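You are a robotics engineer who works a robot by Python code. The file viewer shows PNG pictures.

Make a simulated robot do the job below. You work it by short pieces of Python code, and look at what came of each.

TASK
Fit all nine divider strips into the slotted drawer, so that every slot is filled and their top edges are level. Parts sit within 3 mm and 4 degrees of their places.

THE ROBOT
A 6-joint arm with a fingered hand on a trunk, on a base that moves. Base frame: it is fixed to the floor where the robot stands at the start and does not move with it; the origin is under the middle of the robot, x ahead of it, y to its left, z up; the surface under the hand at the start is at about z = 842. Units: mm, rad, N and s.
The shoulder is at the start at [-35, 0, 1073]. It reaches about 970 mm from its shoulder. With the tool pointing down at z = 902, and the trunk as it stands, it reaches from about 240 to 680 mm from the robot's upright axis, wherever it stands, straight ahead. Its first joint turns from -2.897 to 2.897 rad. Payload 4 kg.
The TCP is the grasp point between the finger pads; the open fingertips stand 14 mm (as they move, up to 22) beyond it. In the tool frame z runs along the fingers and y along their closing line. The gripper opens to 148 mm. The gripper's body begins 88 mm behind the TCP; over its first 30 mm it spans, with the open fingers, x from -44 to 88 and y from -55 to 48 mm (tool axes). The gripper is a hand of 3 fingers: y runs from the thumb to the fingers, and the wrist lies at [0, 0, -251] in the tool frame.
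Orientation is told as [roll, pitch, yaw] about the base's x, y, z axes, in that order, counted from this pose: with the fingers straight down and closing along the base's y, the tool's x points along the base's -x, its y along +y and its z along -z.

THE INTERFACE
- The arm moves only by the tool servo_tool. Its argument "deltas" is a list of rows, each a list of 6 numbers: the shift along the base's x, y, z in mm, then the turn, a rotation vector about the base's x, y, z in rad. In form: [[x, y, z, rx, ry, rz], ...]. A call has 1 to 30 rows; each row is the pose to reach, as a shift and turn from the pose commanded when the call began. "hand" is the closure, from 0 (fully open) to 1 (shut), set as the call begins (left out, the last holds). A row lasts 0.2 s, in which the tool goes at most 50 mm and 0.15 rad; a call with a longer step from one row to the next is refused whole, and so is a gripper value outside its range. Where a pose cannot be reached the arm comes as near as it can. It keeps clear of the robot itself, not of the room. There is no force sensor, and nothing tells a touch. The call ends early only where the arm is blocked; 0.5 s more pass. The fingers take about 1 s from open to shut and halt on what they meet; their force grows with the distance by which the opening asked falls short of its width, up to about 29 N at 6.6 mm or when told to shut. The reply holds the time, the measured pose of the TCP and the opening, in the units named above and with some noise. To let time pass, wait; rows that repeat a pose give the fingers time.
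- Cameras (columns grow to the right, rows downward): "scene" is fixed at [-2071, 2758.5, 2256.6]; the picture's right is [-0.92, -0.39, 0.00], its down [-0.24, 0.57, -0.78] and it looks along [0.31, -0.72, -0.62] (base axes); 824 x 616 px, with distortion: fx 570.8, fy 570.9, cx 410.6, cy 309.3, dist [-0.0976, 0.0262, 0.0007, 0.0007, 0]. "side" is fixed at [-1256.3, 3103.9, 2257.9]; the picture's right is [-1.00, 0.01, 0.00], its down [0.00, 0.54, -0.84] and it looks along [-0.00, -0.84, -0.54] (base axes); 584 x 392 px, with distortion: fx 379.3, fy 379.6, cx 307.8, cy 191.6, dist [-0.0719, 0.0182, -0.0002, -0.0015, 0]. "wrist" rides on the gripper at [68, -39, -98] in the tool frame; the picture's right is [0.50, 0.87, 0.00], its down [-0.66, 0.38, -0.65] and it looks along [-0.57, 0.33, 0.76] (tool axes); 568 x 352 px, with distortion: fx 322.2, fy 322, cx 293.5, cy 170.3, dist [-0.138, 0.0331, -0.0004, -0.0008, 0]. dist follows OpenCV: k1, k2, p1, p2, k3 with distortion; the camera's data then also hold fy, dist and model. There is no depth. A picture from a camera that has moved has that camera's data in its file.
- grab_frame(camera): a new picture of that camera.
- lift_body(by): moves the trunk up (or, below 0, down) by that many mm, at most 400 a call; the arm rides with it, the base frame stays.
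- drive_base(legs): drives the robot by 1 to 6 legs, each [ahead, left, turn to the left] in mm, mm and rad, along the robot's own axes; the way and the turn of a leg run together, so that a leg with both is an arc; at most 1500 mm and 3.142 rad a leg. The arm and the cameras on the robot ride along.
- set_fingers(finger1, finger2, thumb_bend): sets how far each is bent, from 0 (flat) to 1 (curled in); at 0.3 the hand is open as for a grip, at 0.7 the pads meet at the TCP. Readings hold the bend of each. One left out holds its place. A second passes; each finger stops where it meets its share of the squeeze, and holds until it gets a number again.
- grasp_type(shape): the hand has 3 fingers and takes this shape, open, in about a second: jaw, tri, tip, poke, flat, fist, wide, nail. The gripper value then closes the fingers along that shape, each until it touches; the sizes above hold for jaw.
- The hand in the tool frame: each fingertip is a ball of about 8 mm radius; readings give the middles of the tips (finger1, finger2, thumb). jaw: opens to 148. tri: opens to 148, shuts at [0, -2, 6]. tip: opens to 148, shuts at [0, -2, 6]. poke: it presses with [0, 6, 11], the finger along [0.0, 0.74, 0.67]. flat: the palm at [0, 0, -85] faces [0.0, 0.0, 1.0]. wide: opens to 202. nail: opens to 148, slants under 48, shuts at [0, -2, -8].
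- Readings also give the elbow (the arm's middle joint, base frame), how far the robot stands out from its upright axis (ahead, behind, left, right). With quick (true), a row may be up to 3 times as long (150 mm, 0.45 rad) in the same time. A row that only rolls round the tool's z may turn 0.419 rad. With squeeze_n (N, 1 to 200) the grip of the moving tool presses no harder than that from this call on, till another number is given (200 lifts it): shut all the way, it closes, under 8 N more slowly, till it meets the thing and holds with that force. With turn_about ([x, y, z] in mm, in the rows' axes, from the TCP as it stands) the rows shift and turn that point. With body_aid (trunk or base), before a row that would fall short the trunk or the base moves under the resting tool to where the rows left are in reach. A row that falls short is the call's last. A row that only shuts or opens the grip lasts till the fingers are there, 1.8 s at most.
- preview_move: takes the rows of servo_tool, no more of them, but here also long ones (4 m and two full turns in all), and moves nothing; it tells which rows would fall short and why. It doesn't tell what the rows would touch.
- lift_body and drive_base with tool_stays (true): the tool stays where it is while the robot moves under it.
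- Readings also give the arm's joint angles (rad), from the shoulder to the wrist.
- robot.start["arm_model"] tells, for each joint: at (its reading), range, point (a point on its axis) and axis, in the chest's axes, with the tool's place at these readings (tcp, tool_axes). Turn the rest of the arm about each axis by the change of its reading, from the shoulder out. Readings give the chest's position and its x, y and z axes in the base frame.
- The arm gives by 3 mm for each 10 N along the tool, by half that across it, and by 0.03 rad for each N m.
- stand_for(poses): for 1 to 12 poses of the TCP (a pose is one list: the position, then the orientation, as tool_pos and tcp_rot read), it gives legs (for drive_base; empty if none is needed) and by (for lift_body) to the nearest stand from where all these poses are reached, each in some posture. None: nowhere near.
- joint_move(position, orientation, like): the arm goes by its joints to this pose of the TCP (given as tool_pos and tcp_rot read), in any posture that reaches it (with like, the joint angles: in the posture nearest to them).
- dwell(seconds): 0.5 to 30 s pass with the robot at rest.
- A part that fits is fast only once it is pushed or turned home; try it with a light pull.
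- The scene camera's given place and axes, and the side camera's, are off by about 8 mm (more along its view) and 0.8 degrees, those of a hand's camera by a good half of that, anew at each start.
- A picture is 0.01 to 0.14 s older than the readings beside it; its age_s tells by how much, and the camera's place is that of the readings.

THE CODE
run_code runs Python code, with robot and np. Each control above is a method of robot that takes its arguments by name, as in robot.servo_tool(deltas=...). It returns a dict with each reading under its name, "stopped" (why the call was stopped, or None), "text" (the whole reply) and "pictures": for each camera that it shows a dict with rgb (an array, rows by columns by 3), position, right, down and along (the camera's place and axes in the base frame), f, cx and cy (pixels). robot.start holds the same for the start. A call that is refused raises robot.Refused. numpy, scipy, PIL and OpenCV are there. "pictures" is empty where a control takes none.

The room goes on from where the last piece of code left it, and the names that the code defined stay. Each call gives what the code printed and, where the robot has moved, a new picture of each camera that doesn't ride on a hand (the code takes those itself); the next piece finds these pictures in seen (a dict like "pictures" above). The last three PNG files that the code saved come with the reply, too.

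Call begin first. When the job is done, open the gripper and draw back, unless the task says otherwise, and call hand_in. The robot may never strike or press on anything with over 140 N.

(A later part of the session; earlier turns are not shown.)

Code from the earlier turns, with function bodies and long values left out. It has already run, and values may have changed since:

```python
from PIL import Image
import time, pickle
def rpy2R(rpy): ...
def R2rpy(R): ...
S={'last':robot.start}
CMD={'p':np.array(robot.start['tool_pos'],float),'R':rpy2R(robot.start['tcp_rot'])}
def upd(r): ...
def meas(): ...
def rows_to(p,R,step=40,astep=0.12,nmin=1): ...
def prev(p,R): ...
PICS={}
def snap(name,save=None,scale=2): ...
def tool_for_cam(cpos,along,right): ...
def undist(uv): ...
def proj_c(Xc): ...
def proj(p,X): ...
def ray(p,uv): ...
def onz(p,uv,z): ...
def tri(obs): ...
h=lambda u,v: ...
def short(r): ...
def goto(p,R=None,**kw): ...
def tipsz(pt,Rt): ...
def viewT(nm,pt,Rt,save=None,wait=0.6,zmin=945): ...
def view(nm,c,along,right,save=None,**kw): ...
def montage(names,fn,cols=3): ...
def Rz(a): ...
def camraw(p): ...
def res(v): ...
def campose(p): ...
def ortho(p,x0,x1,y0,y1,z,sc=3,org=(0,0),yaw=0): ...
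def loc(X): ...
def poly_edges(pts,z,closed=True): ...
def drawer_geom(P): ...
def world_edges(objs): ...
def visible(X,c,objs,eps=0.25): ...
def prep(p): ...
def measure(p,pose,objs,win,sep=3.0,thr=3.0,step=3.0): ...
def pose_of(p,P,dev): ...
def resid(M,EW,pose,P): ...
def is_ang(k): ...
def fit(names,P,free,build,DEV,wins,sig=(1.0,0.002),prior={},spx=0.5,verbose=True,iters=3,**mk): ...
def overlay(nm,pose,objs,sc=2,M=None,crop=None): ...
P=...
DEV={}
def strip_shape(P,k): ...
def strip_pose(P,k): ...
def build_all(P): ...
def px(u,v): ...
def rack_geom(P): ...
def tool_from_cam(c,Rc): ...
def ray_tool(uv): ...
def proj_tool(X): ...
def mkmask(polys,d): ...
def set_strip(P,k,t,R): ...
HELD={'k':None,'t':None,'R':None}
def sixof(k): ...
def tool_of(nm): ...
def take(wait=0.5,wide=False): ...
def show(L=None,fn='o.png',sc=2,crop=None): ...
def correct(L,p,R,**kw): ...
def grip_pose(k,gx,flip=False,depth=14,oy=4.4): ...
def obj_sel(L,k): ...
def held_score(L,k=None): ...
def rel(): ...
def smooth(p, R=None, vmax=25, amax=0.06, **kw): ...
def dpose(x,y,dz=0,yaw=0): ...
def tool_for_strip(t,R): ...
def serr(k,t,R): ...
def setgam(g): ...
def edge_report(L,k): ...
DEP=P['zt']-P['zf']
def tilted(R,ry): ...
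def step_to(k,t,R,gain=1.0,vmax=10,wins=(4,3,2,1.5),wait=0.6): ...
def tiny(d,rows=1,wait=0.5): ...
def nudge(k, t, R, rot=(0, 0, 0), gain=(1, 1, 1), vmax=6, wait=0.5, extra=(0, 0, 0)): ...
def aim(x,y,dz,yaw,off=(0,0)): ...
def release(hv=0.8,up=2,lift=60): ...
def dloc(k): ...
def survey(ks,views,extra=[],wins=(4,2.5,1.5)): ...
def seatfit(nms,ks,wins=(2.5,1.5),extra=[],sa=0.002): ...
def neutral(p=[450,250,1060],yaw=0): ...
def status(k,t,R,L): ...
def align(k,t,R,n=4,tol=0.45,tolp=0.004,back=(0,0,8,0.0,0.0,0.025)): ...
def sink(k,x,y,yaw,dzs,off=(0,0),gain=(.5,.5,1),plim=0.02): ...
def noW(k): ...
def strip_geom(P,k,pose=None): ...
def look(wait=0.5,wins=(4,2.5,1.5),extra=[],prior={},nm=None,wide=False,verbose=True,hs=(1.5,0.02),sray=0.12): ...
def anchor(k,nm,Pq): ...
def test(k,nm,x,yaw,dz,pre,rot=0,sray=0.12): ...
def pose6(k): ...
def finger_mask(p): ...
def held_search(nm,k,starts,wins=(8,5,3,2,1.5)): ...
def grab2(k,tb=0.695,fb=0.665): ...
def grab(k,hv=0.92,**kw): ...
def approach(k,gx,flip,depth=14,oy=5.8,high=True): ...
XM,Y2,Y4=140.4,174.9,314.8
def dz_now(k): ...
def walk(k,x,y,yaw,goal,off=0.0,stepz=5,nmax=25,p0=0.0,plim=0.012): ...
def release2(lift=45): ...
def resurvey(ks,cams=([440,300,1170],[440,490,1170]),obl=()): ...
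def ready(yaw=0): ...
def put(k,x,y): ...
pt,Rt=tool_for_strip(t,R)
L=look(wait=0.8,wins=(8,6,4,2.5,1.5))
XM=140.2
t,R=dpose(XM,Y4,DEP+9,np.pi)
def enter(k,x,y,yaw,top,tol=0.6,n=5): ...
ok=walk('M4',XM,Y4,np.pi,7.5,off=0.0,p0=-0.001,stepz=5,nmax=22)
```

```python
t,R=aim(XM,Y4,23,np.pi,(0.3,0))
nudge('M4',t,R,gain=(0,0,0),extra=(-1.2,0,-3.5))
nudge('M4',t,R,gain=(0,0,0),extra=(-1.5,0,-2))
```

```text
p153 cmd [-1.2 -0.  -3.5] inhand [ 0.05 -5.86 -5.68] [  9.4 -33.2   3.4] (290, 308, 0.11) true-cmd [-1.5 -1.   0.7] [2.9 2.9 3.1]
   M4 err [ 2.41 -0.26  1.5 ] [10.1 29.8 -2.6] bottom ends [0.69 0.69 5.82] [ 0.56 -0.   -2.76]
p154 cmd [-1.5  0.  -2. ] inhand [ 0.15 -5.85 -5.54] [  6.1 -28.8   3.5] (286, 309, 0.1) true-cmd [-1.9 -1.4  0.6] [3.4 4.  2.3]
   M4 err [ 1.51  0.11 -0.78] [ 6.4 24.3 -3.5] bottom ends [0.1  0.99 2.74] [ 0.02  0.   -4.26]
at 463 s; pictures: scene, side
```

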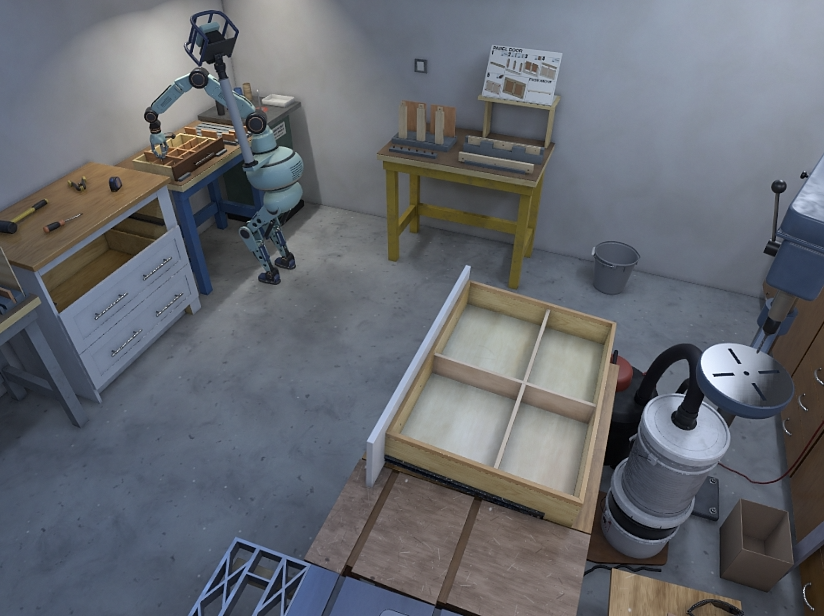

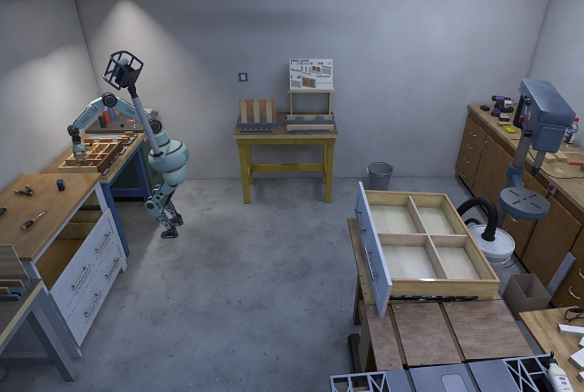

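```python
t,R=aim(XM,Y4,21,np.pi,(0.2,0))
nudge('M4',t,R,rot=(0,-0.021,0),gain=(0,.5,1),extra=(-1.4,0,0))
for dz in (17,12.5):
    t,R=aim(XM,Y4,dz,np.pi,(0.1,0)); e,rv,ends=nudge('M4',t,R,gain=(.6,.5,1))
    if abs(rv[1])>0.015: break
```

```text
p155 cmd [-1.4  -0.25 -1.24] inhand [ 0.09 -5.88 -5.55] [  3.5 -25.9   2.8] (288, 307, 0.1) true-cmd [-2.2 -1.3  1. ] [-1.4  0.9  2.2]
   M4 err [ 0.28 -0.21  0.42] [ 8.8  3.4 -2.7] bottom ends [0.08 0.71 0.92] [ 0.07 -0.08 -0.07]
p156 cmd [-0.11 -0.16 -4.43] inhand [ 0.13 -5.81 -5.51] [  7.1 -26.5   3.4] (282, 305, 0.1) true-cmd [-2.3 -1.4  1.1] [-1.7  0.5  2.5]
   M4 err [ 0.48 -0.43  0.12] [12.7  4.4 -3.1] bottom ends [0.22 0.77 0.76] [ 0.22 -0.12 -0.51]
p157 cmd [-0.13 -0.16 -4.62] inhand [-0.02 -5.85 -5.65] [  9.  -24.1   2.6] (285, 310, 0.1) true-cmd [-2.4 -1.4  1.3] [-1.7  0.5  2.3]
   M4 err [ 0.25 -0.52  0.29] [14.6  1.9 -2.6] bottom ends [0.14 0.72 0.58] [ 0.14 -0.02  0.02]
at 467 s; pictures: scene, side
```

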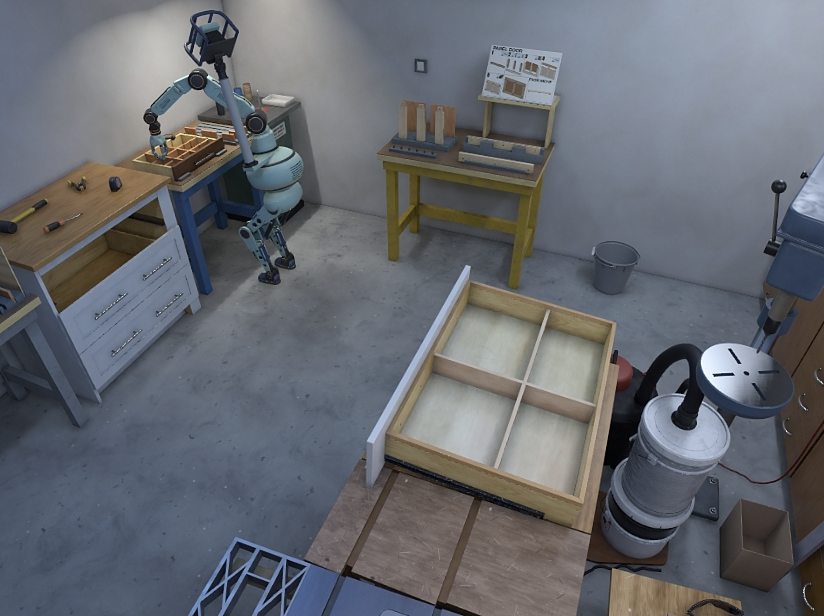

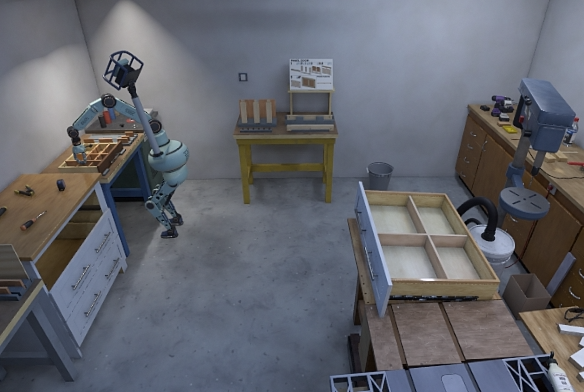

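```python
t,R=aim(XM,Y4,8,np.pi,(0.1,0)); e,rv,ends=nudge('M4',t,R,gain=(.5,0,1),extra=(0,0.4,0))
release2(); show()
```

```text
p158 cmd [-0.07  0.4  -4.8 ] inhand [ 0.04 -5.84 -5.6 ] [  8.6 -25.3   3.1] (284, 310, 0.1) true-cmd [-2.9 -1.   3.4] [ 0.6 -3.2  2.7]
   M4 err [ 0.78 -0.51  2.01] [12.   7.  -2.7] bottom ends [0.36 0.58 3.02] [ 0.36 -0.17  1.01]
[0.69, 0.72, 0.61] [[9.8, 7.1, 3.3], [-7.9, 3.8, 1.5], [0.4, -23.6, 6.3]]
p159 tool [450.95 527.   937.48] [-0.0243  0.007   0.036 ] dev [-1.7  0.2 -0.1] [-0.1 -0.7  1.3] n 720 med 0.11 bad 0.04
M4 in drawer: x 139.37 y 314.44 top 889.41 yaw -1.7 roll 1.5 pitch 3.8 mrad
at 473 s; pictures: scene, side, o.png
```

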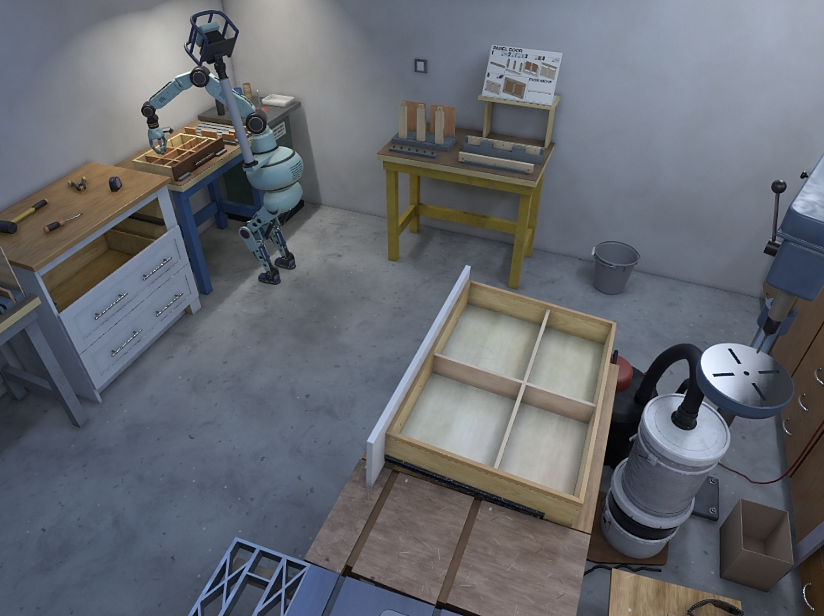

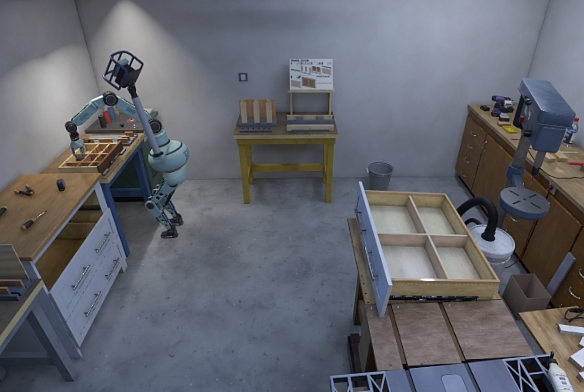

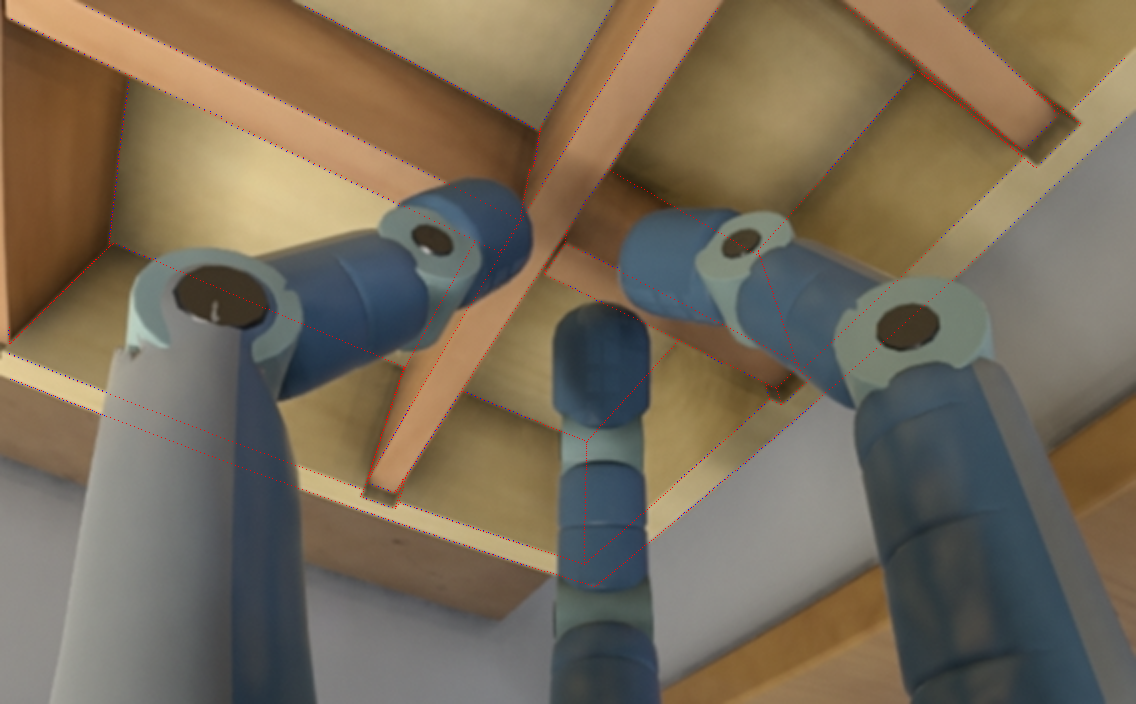

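```python
put('M4',139.8,314.5)
def resurvey(ks,cams=([440,300,1170],[440,490,1170]),obl=(),sz=1.0,sp=0.002):
    smooth([CMD['p'][0],CMD['p'][1],1040],vmax=40)
    upd(robot.grasp_type(shape='wide')); nms=[]
    for pt,Rt in obl:
        smooth(pt,rpy2R(Rt),vmax=45,amax=0.14); nms.append(take(0.6,wide=True))
    for c in cams:
        pt,Rt=tool_for_cam(c,[0,0,-1],[-1,0,0]); assert tipsz(pt,Rt)>940
        smooth(pt,Rt,vmax=45,amax=0.14); nms.append(take(0.6,wide=True))
    refit(nms,ks,sz,sp); return nms
def refit(nms,ks,sz=1.0,sp=0.002,wins=(3,2,1.5)):
    pr={}
    for k in ks: P[k+'_rx']=0;P[k+'_ry']=0; pr.update({k+'_rx':(0,0.001),k+'_ry':(0,sp),k+'_yaw':0.01,k+'_x':0.5,k+'_y':0.5,k+'_z':(889.25,sz)})
    out=fit(nms,P,[q for k in ks for q in sixof(k)],build_all,DEV,wins,sig=(0.7,0.0012),prior=pr,iters=2,step=2.0)
    for k in ks: dloc(k)
    return out
nms=resurvey(['A','B','M2','M4'],obl=[([470,430,1020],[0,0,-2.9]),([440,440,1020],[0,0,-1.571]),([400,300,1030],[0,0,0])])
Image.fromarray(np.vstack([overlay(n,pose_of(PICS[n],P,DEV[n]),build_all(P)) for n in nms[2:4]])).save('o.png')
pickle.dump((P,DEV),open('P3.pkl','wb'))
```

```text
win 3 n 9766 med|r| 0.099 >1px 0.044
win 2 n 9681 med|r| 0.097 >1px 0.028
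win 1.5 n 9624 med|r| 0.096 >1px 0.022
A in drawer: x 68.47 y 199.78 top 889.14 yaw 0.3 roll 0.2 pitch -0.4 mrad
B in drawer: x 162.45 y 200.01 top 889.11 yaw 0.3 roll -0.1 pitch 0.5 mrad
M2 in drawer: x 140.60 y 174.68 top 889.16 yaw -0.3 roll 0.2 pitch 0.2 mrad
M4 in drawer: x 140.62 y 314.79 top 889.11 yaw -0.1 roll -0.2 pitch -0.3 mrad
at 497 s; pictures: scene, side, o.png
```

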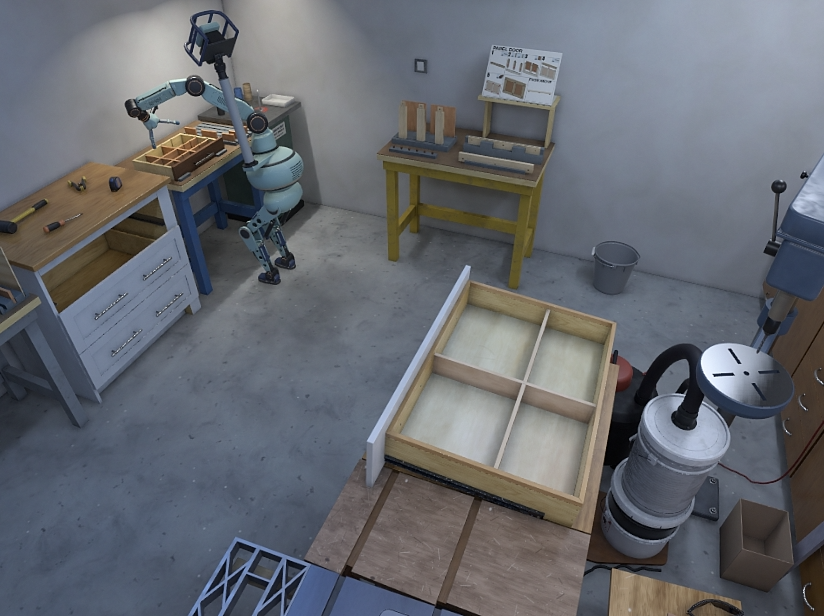

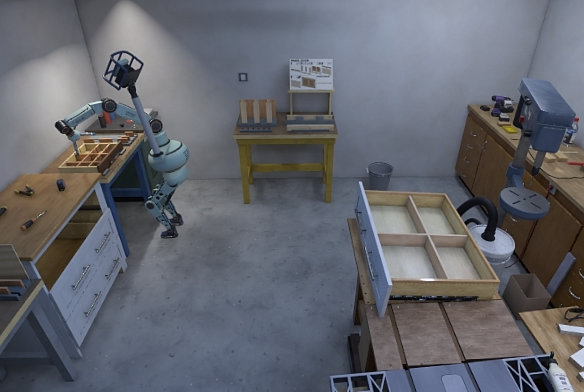

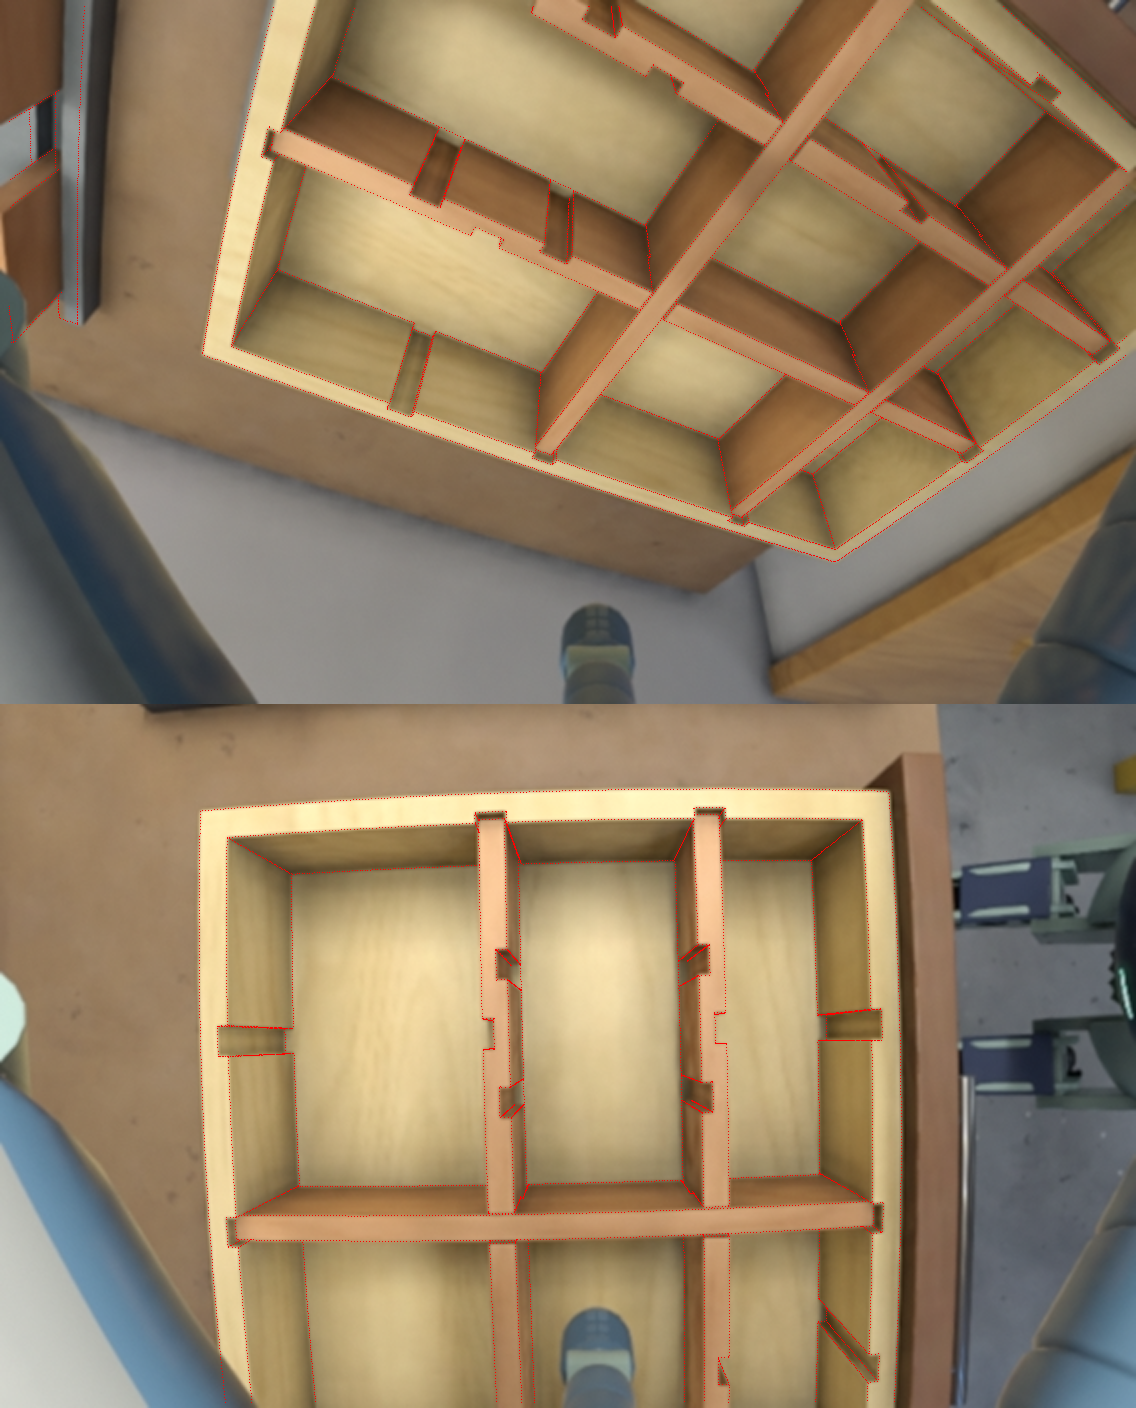

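```python
def pick(k,flip=False,gx=0,depth=12.5):
    gp,gR=approach(k,gx,flip,depth=depth)
    L=grab(k)
    smooth(CMD['p']+[0,0,7],vmax=3)
    L=look(wins=(6,4,2.5,1.5)); print(pose6(k),held_score(L),S['last']['fingertips'])
    smooth(CMD['p']+[0,0,20],vmax=7)
    L=look(wins=(8,6,4,2.5,1.5)); print(pose6(k),held_score(L),S['last']['fingertips']); show(fn='o1.png')
def carry(k,x,y,yaw,top):
    smooth(CMD['p']+[0,0,85])
    t,R=dpose(x,y,top+25,yaw); pt,Rt=tool_for_strip(t,R); print(pt,R2rpy(Rt),prev(pt-[0,0,85],Rt)[:30])
    smooth([pt[0],pt[1],CMD['p'][2]],Rt,vmax=35,amax=0.1)
    smooth(pt,Rt)
    L=look(wait=0.8,wins=(8,6,4,2.5,1.5)); print(held_score(L)); serr(k,t,R); show(); HELD['R0']=HELD['R'].copy()
ready(0)
pick('S2')
```

```text
p165 tool [320.91 -55.34 912.83] [-0.0001 -0.0026  0.0311] dev [ 1.2 -1.1  1.4] [1.4 0.  0.9] n 273 med 0.17 bad 0.04
err [-1.71 -1.17  0.08]
p166 tool [323.19 -54.33 905.63] [ 0.0004 -0.0021  0.0308] dev [ 0.3  0.1 -0.8] [1.2 0.2 1.5] n 265 med 0.19 bad 0.06
err [ 0.57 -0.16  0.88]
p167 tool [323.2  -54.1  880.76] [-0.0005 -0.0017  0.0307] dev [ 0.3  0.4 -0.9] [1.8 0.8 1.8] n 238 med 0.22 bad 0.09
err [0.58 0.06 0.01]
w 18.0 [0.71, 0.71, 0.65] [[6.2, 5.6, 2.1], [-5.8, 5.7, 2.1], [0.2, -16.6, 5.0]]
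p168 tool [323.02 -54.08 880.89] [-0.0027 -0.0031  0.03  ] dev [ 0.1  0.4 -0.7] [-0.1 -0.7  0.9] n 395 med 0.21 bad 0.10
   in hand [ 0.41 -5.03 -7.89] chg [ 0.63  0.85 -2.07] [ -7.4 -12.5  -0.9] Th 11.40 sd [0.09 0.13 0.16 1.6  3.78 1.44]
[322.73, -59.1, 888.79, 0.0295, 0.0028, -0.0134] (97, 147, 0.3) [-1.  -1.2  0.8]
p169 tool [323.28 -54.3  887.06] [-0.0007 -0.0037  0.0302] dev [-0.2 -0.8 -0. ] [-0.6  0.  -0.1] n 401 med 0.19 bad 0.11
   in hand [ 0.5  -5.52 -8.1 ] chg [ 0.09 -0.49 -0.21] [ 6.7  2.8 -0.4] Th 11.43 sd [0.09 0.13 0.16 1.46 3.46 0.99]
[322.92, -59.83, 895.16, 0.0301, -0.0019, -0.0111] (102, 151, 0.26) [[6.0, 5.2, 1.9], [-5.6, 5.1, 2.2], [0.2, -16.6, 5.0]]
p170 tool [323.39 -53.93 907.36] [-0.0006 -0.0035  0.0303] dev [0.5 0.2 0. ] [ 0.9 -1.4  0.9] n 391 med 0.14 bad 0.11
   in hand [ 0.54 -5.95 -7.91] chg [ 0.05 -0.43  0.19] [33.8  3.3 -0.3] Th 11.54 sd [0.11 0.14 0.18 1.42 4.56 1.14]
[323.0, -59.89, 915.27, 0.0306, -0.0356, -0.0076] (101, 144, 0.24) [[6.0, 5.2, 1.9], [-5.6, 5.1, 2.2], [0.3, -17.6, 4.8]]
at 518 s; pictures: scene, side, o1.png
```

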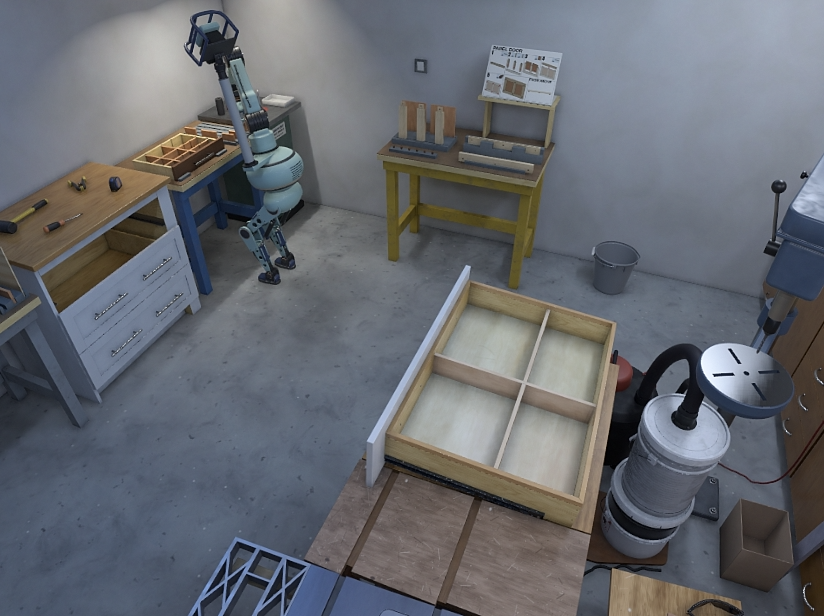

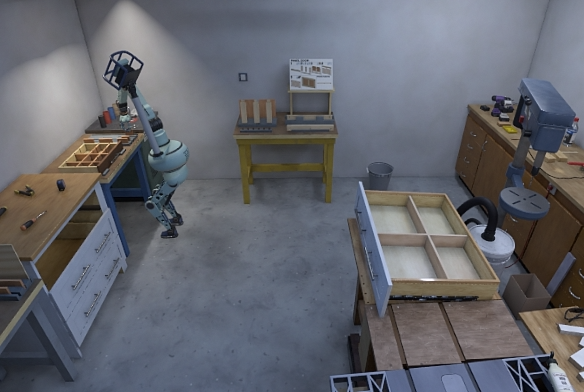

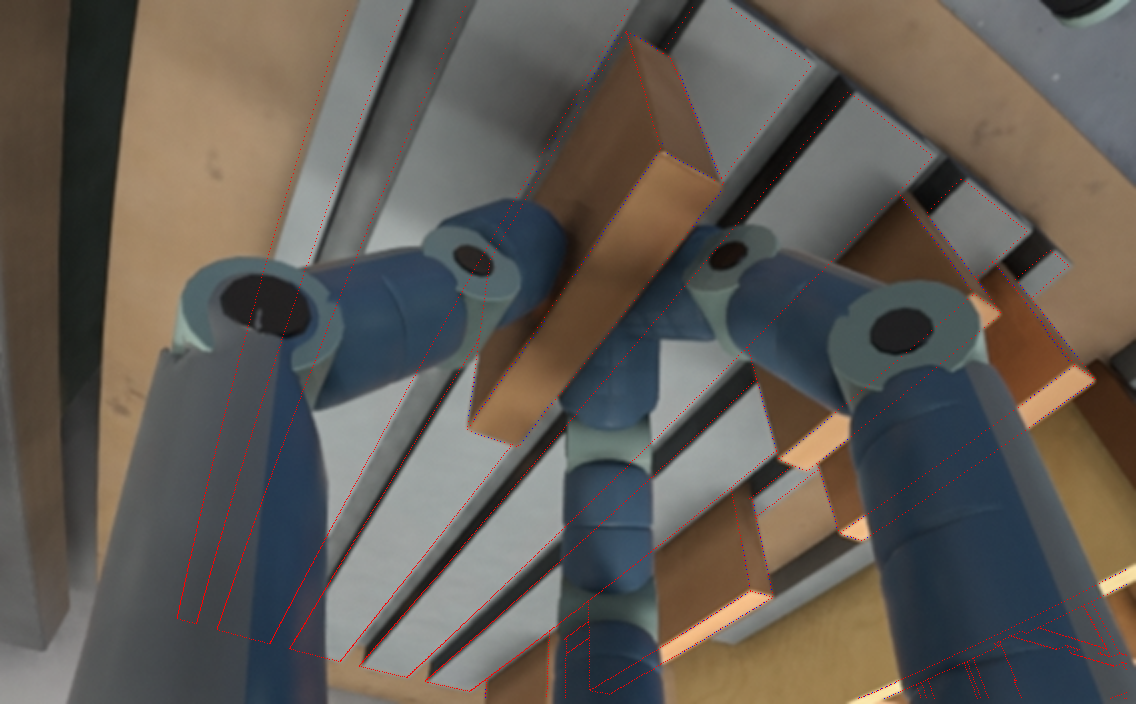

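```python
XS=31.4; TOPS=889.15-P['zf']
carry('S2',XS,244.9,0,DEP)
keep=(HELD['t'].copy(),HELD['R'].copy())
nm=S['L']['nm']; t,R=dpose(XS,244.9,DEP+25,0)
L=look(nm=nm,wins=(2.5,1.5),sray=5); serr('S2',t,R); print(held_score(L))
ls=P['LS']
L=look(nm=nm,wins=(2.5,1.5),extra=['LS']); serr('S2',t,R); print(P['LS'],held_score(L)); P['LS']=ls
HELD['t'],HELD['R']=keep; L=look(nm=nm,wins=(2.5,1.5),verbose=False); edge_report(L,'S2')
```

```text
[345.20409183 452.77043661 972.34835994] [0.03497278 0.00413979 0.02774029] every row is in reach
fingerti
p171 tool [342.77 451.5  973.16] [0.0352 0.007  0.0275] dev [-1.2 -0.5  0.7] [ 0.2 -2.4 -0.9] n 1196 med 0.16 bad 0.06
   in hand [ 0.1  -5.75 -7.37] chg [-0.44  0.2   0.53] [-22.1   4.7   3.2] Th 11.43 sd [0.07 0.11 0.19 1.37 1.62 1.13]
(132, 150, 0.16)
   S2 err [-2.   -0.98  0.28] [22.3  7.6 -3.3] bottom ends [-2.45  0.46  0.57] [-2.46  0.23  0.03]
p171 tool [342.77 451.5  973.16] [0.0352 0.007  0.0275] dev [-1.2 -0.5  0.7] [ 0.2 -2.4 -0.9] n 1194 med 0.16 bad 0.06
   in hand [ 0.15 -5.82 -7.53] chg [ 0.05 -0.06 -0.16] [-0.5 -0.3  0. ] Th 11.41 sd [0.18 0.26 0.58 1.37 2.11 1.54]
   S2 err [-2.05 -1.05  0.44] [22.8  7.3 -3.4] bottom ends [-2.48  0.42  0.71] [-2.48  0.2   0.2 ]
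(131, 148, 0.14)
p171 tool [342.77 451.5  973.16] [0.0352 0.007  0.0275] dev [-1.2 -0.5  0.7] [ 0.2 -2.4 -0.9] n 1194 med 0.16 bad 0.06
   in hand [-0.01 -5.79 -7.49] chg [-0.16  0.03  0.03] [ 0.   0.1 -0.4] Th 11.42 sd [0.22 0.12 0.24 1.4  1.68 1.14]
   S2 err [-1.89 -1.03  0.4 ] [22.8  7.4 -2.9] bottom ends [-2.33  0.43  0.68] [-2.33  0.24  0.16]
69.69592184382806 (130, 149, 0.13)
[-35, -6, 0, 35, -6, 0] 48 uv [287. 136.] n [-0.8 -0.6] r [-0.19, -0.15, 0.27, -0.0] w 0.8
[35, 6, 0, -35, 6, 0] 17 uv [323. 142.] n [0.8 0.6] r [0.09, -0.18, -0.02, -0.05] w 0.8
[-35, 6, 0, -35, -6, 0] 13 uv [345.  84.] n [ 0.5 -0.9] r [-0.16, -0.08, 0.19, 0.23] w 2.5
[-35, -6, 0, -35, -6, -60] 23 uv [324.  47.] n [ 1.  -0.2] r [-1.16, -0.61, -0.3, -0.06] w 0.9
[35, -6, 0, 35, -6, -60] 7 uv [236. 195.] n [1.  0.2] r [0.19, 0.21, 0.23, 0.35] w 0.5
[-35, 6, 0, -35, 6, -60] 14 uv [346.  54.] n [ 0.9 -0.4] r [0.23, 0.19, 0.17, 0.13] w 0.7
[-35, -6, -60, 35, -6, -60] 24 uv [294.  52.] n [-0.9 -0.5] r [0.01, -0.02, -0.03, -0.27] w 0.5
[-35, 6, -60, -35, -6, -60] 3 uv [331.  27.] n [ 0.5 -0.8] r [0.01, 0.01, 0.05] w 1.8
at 526 s; pictures: scene, side, o.png
```

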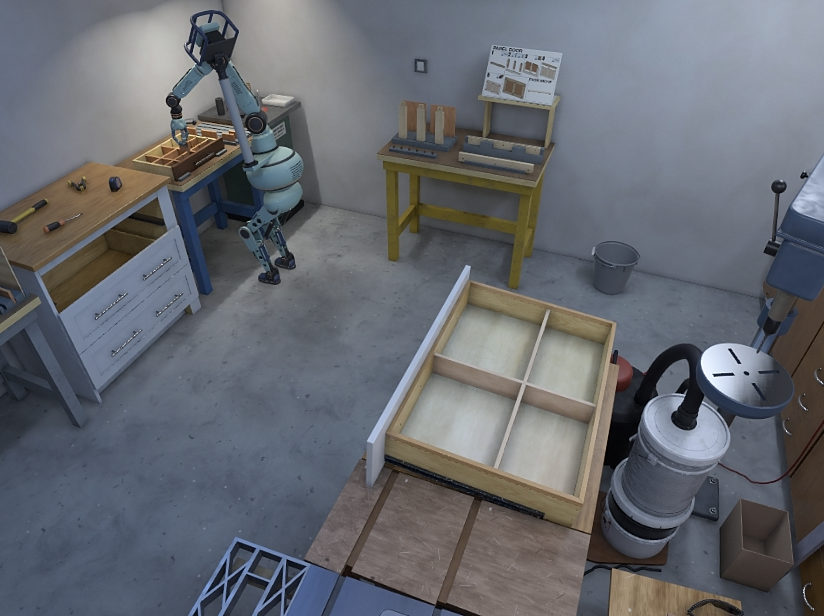

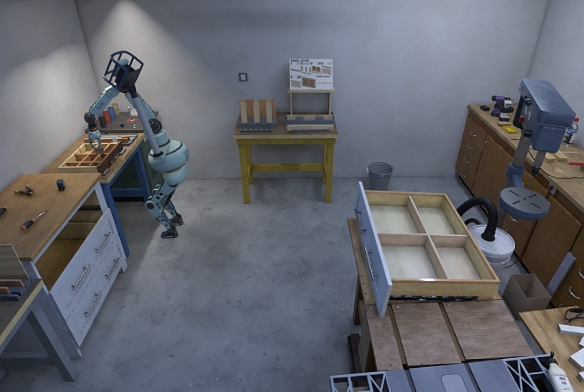

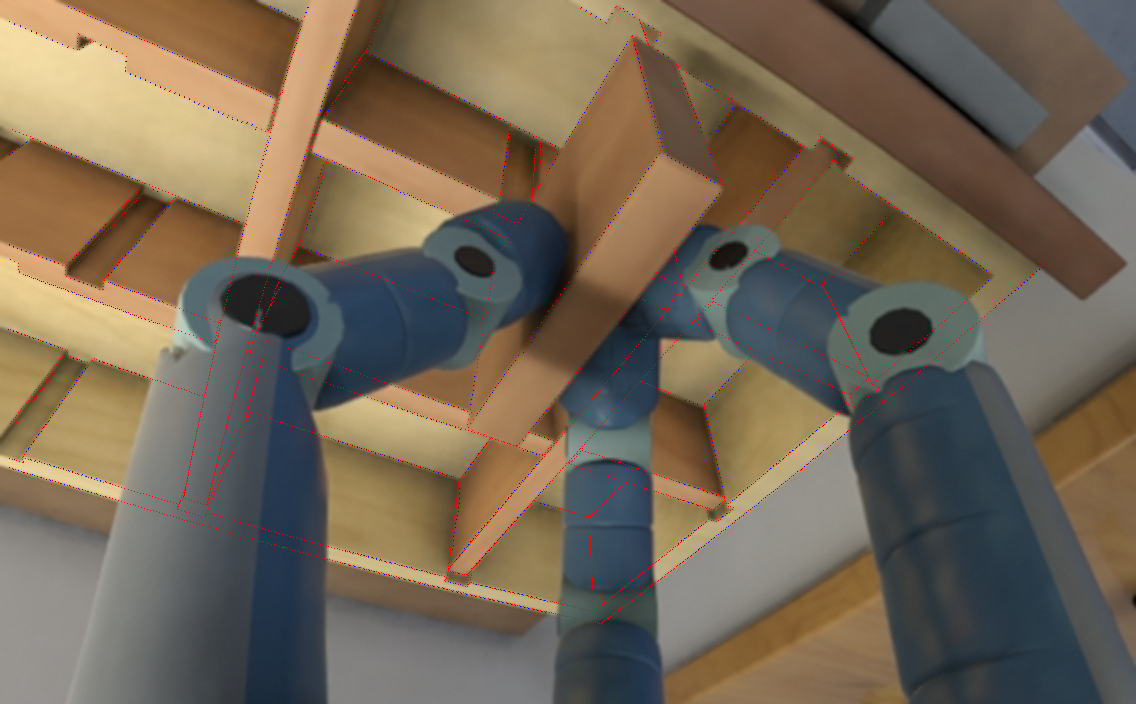

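```python
def insert_short(k,x,y,yaw,wall=True):
    top=DEP if wall else TOPS
    t,R=dpose(x,y,top+9,yaw)
    align(k,t,R,n=3,tol=0.3,tolp=0.006,back=(0,0,8,0,0,0.025))
    e,rv,ends=enter(k,x,y,yaw,top,tol=0.6)
    if wall and e[2]<1.5 and abs(rv[1])<0.02:
        t,R=dpose(x,y,TOPS+1,yaw); e,rv,ends=nudge(k,t,R,gain=(.6,.6,1))
        t,R=dpose(x,y,TOPS-3.5,yaw); e,rv,ends=nudge(k,t,R,gain=(.5,.5,1))
    return e,rv
insert_short('S2',XS,244.9,0); show()
```

```text
p172 inhand [ 0.2  -5.9  -7.74] [-1.  -1.6  0.2] (147, 162, 0.12) true-cmd [-2.4 -1.5  0.5] [ 1.3  3.  -1.3]
   S2 err [-0.08 -0.4   0.02] [ 2.  -1.4 -1.2] bottom ends [ 0.   -0.24 -0.03] [ 0.   -0.33  0.07]
p173 cmd [-0.    0.2  -5.02] inhand [ 0.2  -5.9  -7.74] [-0.9 -1.2 -0.1] (149, 163, 0.11) true-cmd [-1.3 -1.2  0.8] [ 1.4  2.8 -1.3]
   S2 err [1.   0.1  0.31] [ 2.  -1.3 -0.9] bottom ends [1.07 0.25 0.27] [1.07 0.18 0.36]
p174 cmd [-0.64 -0.13 -2.01] inhand [ 0.19 -5.88 -7.73] [-0.9 -1.5 -0.2] (146, 161, 0.11) true-cmd [-1.6 -0.3  1. ] [ 1.4  2.8 -1.3]
   S2 err [0.14 0.89 0.69] [ 2.  -1.5 -0.9] bottom ends [0.23 1.04 0.64] [0.23 0.98 0.74]
p175 cmd [-0.14 -0.61 -0.55] inhand [ 0.19 -5.89 -7.73] [-1.1 -1.5  0.2] (144, 159, 0.12) true-cmd [-1.6 -0.9  0.3] [ 1.4  2.9 -1.2]
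   S2 err [-0.05 -0.28 -0.62] [ 2.1 -1.4 -1.2] bottom ends [ 0.03 -0.11 -0.67] [ 0.03 -0.19 -0.57]
p176 cmd [-0.02  0.08 -4.68] inhand [ 0.13 -5.83 -7.62] [-0.7 -3.5  0.6] (140, 155, 0.12) true-cmd [-1.7 -0.9  0.5] [ 1.4  3.  -1.2]
   S2 err [-0.06 -0.16  0.16] [ 1.7 -3.3 -1.6] bottom ends [ 0.14 -0.    0.05] [ 0.14 -0.11  0.28]
p177 cmd [-0.08  0.03 -1.86] inhand [ 0.13 -5.85 -7.61] [-0.9 -3.4  0.3] (124, 143, 0.12) true-cmd [-1.6 -0.8  0.7] [ 1.3  3.  -1.3]
   S2 err [-0.03 -0.09  0.18] [ 1.8 -3.1 -1.3] bottom ends [0.16 0.06 0.07] [ 0.16 -0.03  0.29]
p178 cmd [-0.08 -0.01 -4.68] inhand [ 0.12 -5.84 -7.6 ] [-0.9 -4.   0.5] (124, 140, 0.12) true-cmd [-2.4 -1.1  1.1] [ 1.3  3.  -1.3]
   S2 err [-0.96 -0.35  0.35] [ 2.  -3.8 -1.6] bottom ends [-0.73 -0.18  0.22] [-0.73 -0.29  0.48]
at 536 s; pictures: scene, side, o.png
```

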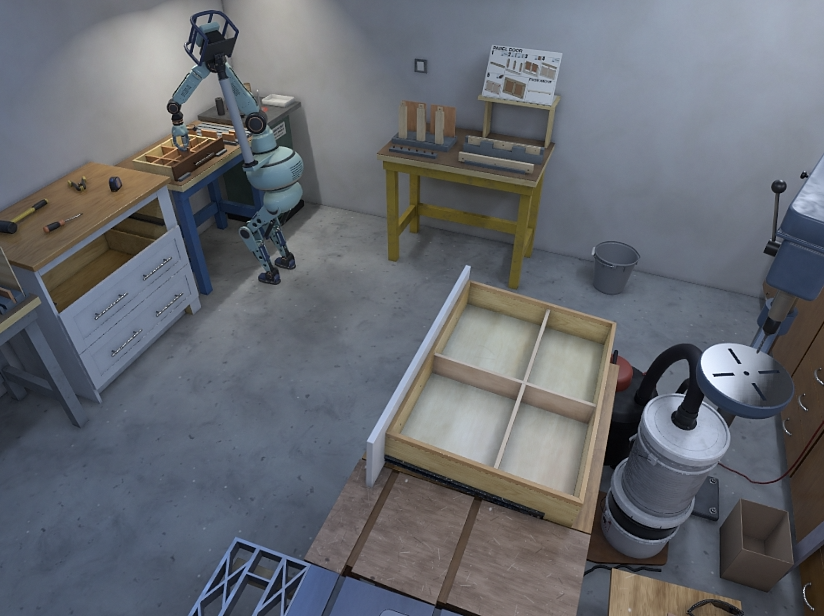

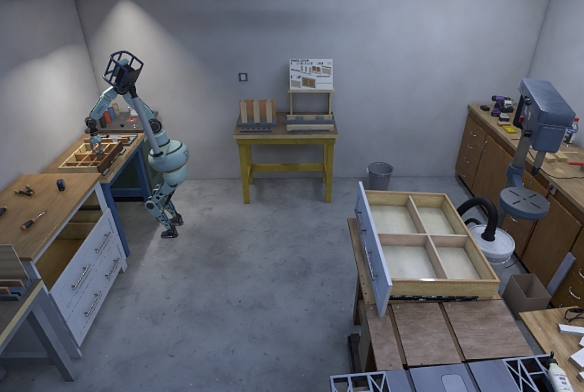

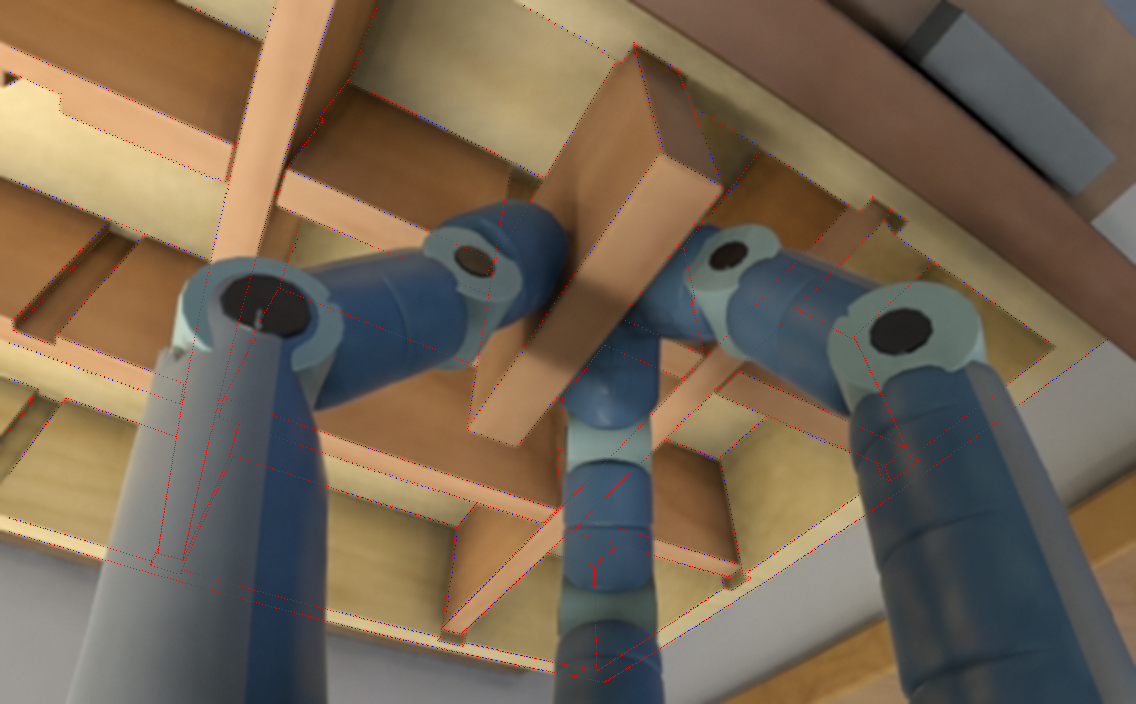

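```python
ok=sink('S2',XS,244.9,0,[48,39,30,21,13,7,2.5],gain=(.5,.4,1),plim=0.03); print(ok,dz_now('S2'))
```

```text
p179 cmd [ 0.37  0.09 -8.56] inhand [ 0.1  -5.79 -7.58] [-0.1 -4.   0.2] (127, 140, 0.13) true-cmd [-1.8 -0.7  0.5] [ 1.1  3.1 -1.3]
   S2 err [ 0.02  0.19 -0.58] [ 1.  -3.6 -1.3] bottom ends [ 0.24  0.29 -0.7 ] [ 0.24  0.2  -0.45]
p180 cmd [-0.12 -0.1  -8.42] inhand [ 0.07 -5.77 -7.55] [-0.1 -4.8  0. ] (115, 133, 0.13) true-cmd [-1.3 -1.1  0.2] [ 1.5  3.4 -1.1]
   S2 err [ 0.4  -0.35 -0.38] [ 1.3 -4.2 -1. ] bottom ends [ 0.65 -0.23 -0.53] [ 0.65 -0.3  -0.24]
p181 cmd [-0.33  0.11 -8.62] inhand [ 0.05 -5.74 -7.56] [ 1.5 -4.7 -0.6] (109, 128, 0.1) true-cmd [-0.6 -0.9  1.1] [ 1.2  3.4 -1. ]
   S2 err [ 0.83 -0.03  0.95] [-0.6 -4.1 -0.2] bottom ends [ 1.08 -0.06  0.81] [ 1.08 -0.07  1.1 ]
p182 cmd [-0.54  0.03 -9.95] inhand [ 0.02 -5.68 -7.53] [ 0.9 -5.5 -1. ] (106, 117, 0.11) true-cmd [-1.8 -1.3  1.3] [ 1.3  3.1 -1.3]
   S2 err [-0.91 -0.27  0.14] [ 0.1 -5.2 -0.1] bottom ends [-0.6  -0.27 -0.04] [-0.6  -0.27  0.33]
p183 cmd [ 0.3   0.11 -8.14] inhand [-0.26 -5.77 -7.72] [ 1.6  2.5 -2.4] (83, 98, 0.09) true-cmd [-2.2 -1.4  0.3] [ 1.2  3.7 -1.2]
   S2 err [-0.67 -0.3  -0.82] [-0.7  3.4  1.5] bottom ends [-0.87 -0.4  -0.7 ] [-0.87 -0.29 -0.94]
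p184 cmd [ 0.44  0.14 -5.18] inhand [-0.17 -5.63 -7.38] [ 4.1 23.8 -8.6] (76, 90, 0.15) true-cmd [-2.5 -1.4  0.5] [ 1.1  3.8 -1.3]
   S2 err [-0.59 -0.11 -0.1 ] [-3.3 24.7  7.9] bottom ends [-2.05 -0.59  0.77] [-2.08 -0.04 -0.94]
p185 cmd [ 1.03  0.12 -4.41] inhand [-0.2  -5.76 -7.66] [ 2.6  7.8 -6.1] (81, 94, 0.14) true-cmd [-1.5 -1.7  1.2] [ 1.2  4.  -1.6]
   S2 err [ 1.39 -0.38  0.99] [-1.7  8.9  4.9] bottom ends [ 0.86 -0.65  1.3 ] [ 0.85 -0.31  0.68]
True 3.4882668006763424
at 545 s; pictures: scene, side
```

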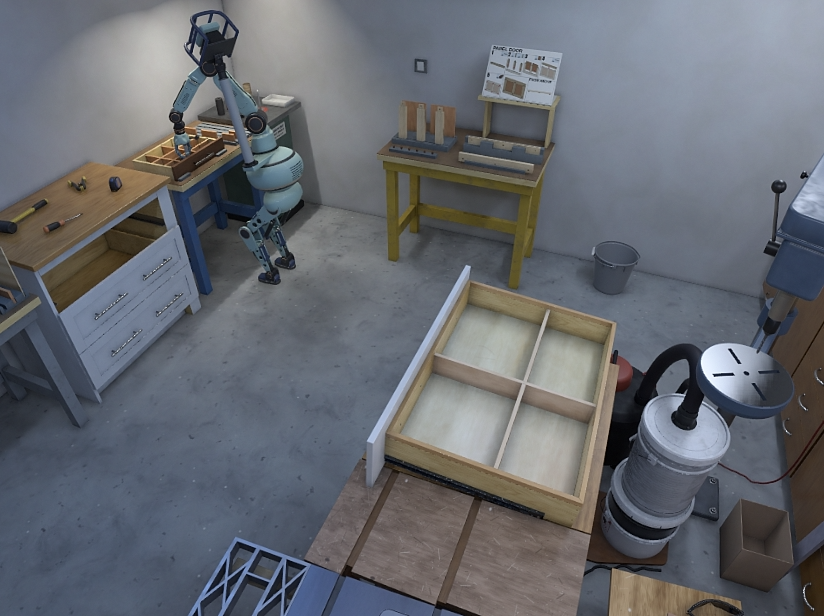

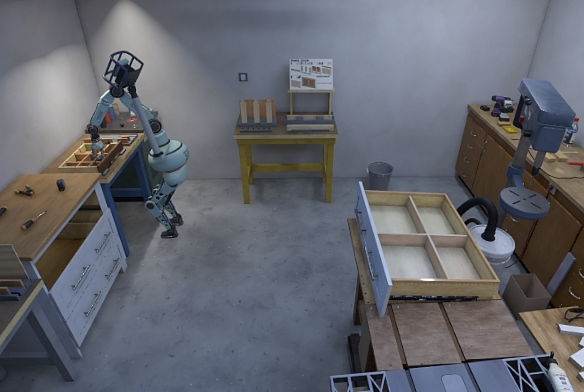

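```python
t,R=dpose(XS,244.9,0,0); nudge('S2',t,R,gain=(.5,.3,1))
release2(); show()
```

```text
p186 cmd [-0.43  0.14 -3.49] inhand [-0.06 -5.59 -7.31] [  5.9  22.5 -13.5] (75, 82, 0.14) true-cmd [-1.  -1.7  3.1] [ 3.2  7.8 -3.4]
   S2 err [ 1.33 -0.12  1.52] [-2.9 27.2 10.7] bottom ends [-0.28 -0.67  2.49] [-0.31  0.07  0.6 ]
[0.69, 0.7, 0.61] [[8.8, 7.1, 4.1], [-7.9, 7.4, 2.9], [0.1, -21.6, 3.9]]
p187 tool [345.17 453.96 928.25] [ 0.0138 -0.0001  0.0299] dev [-1.5 -0.1 -0. ] [-0.5  0.8 -0.2] n 1013 med 0.22 bad 0.08
S2 in drawer: x 32.83 y 244.86 top 888.52 yaw 8.8 roll -2.0 pitch 9.3 mrad
at 551 s; pictures: scene, side, o.png
```

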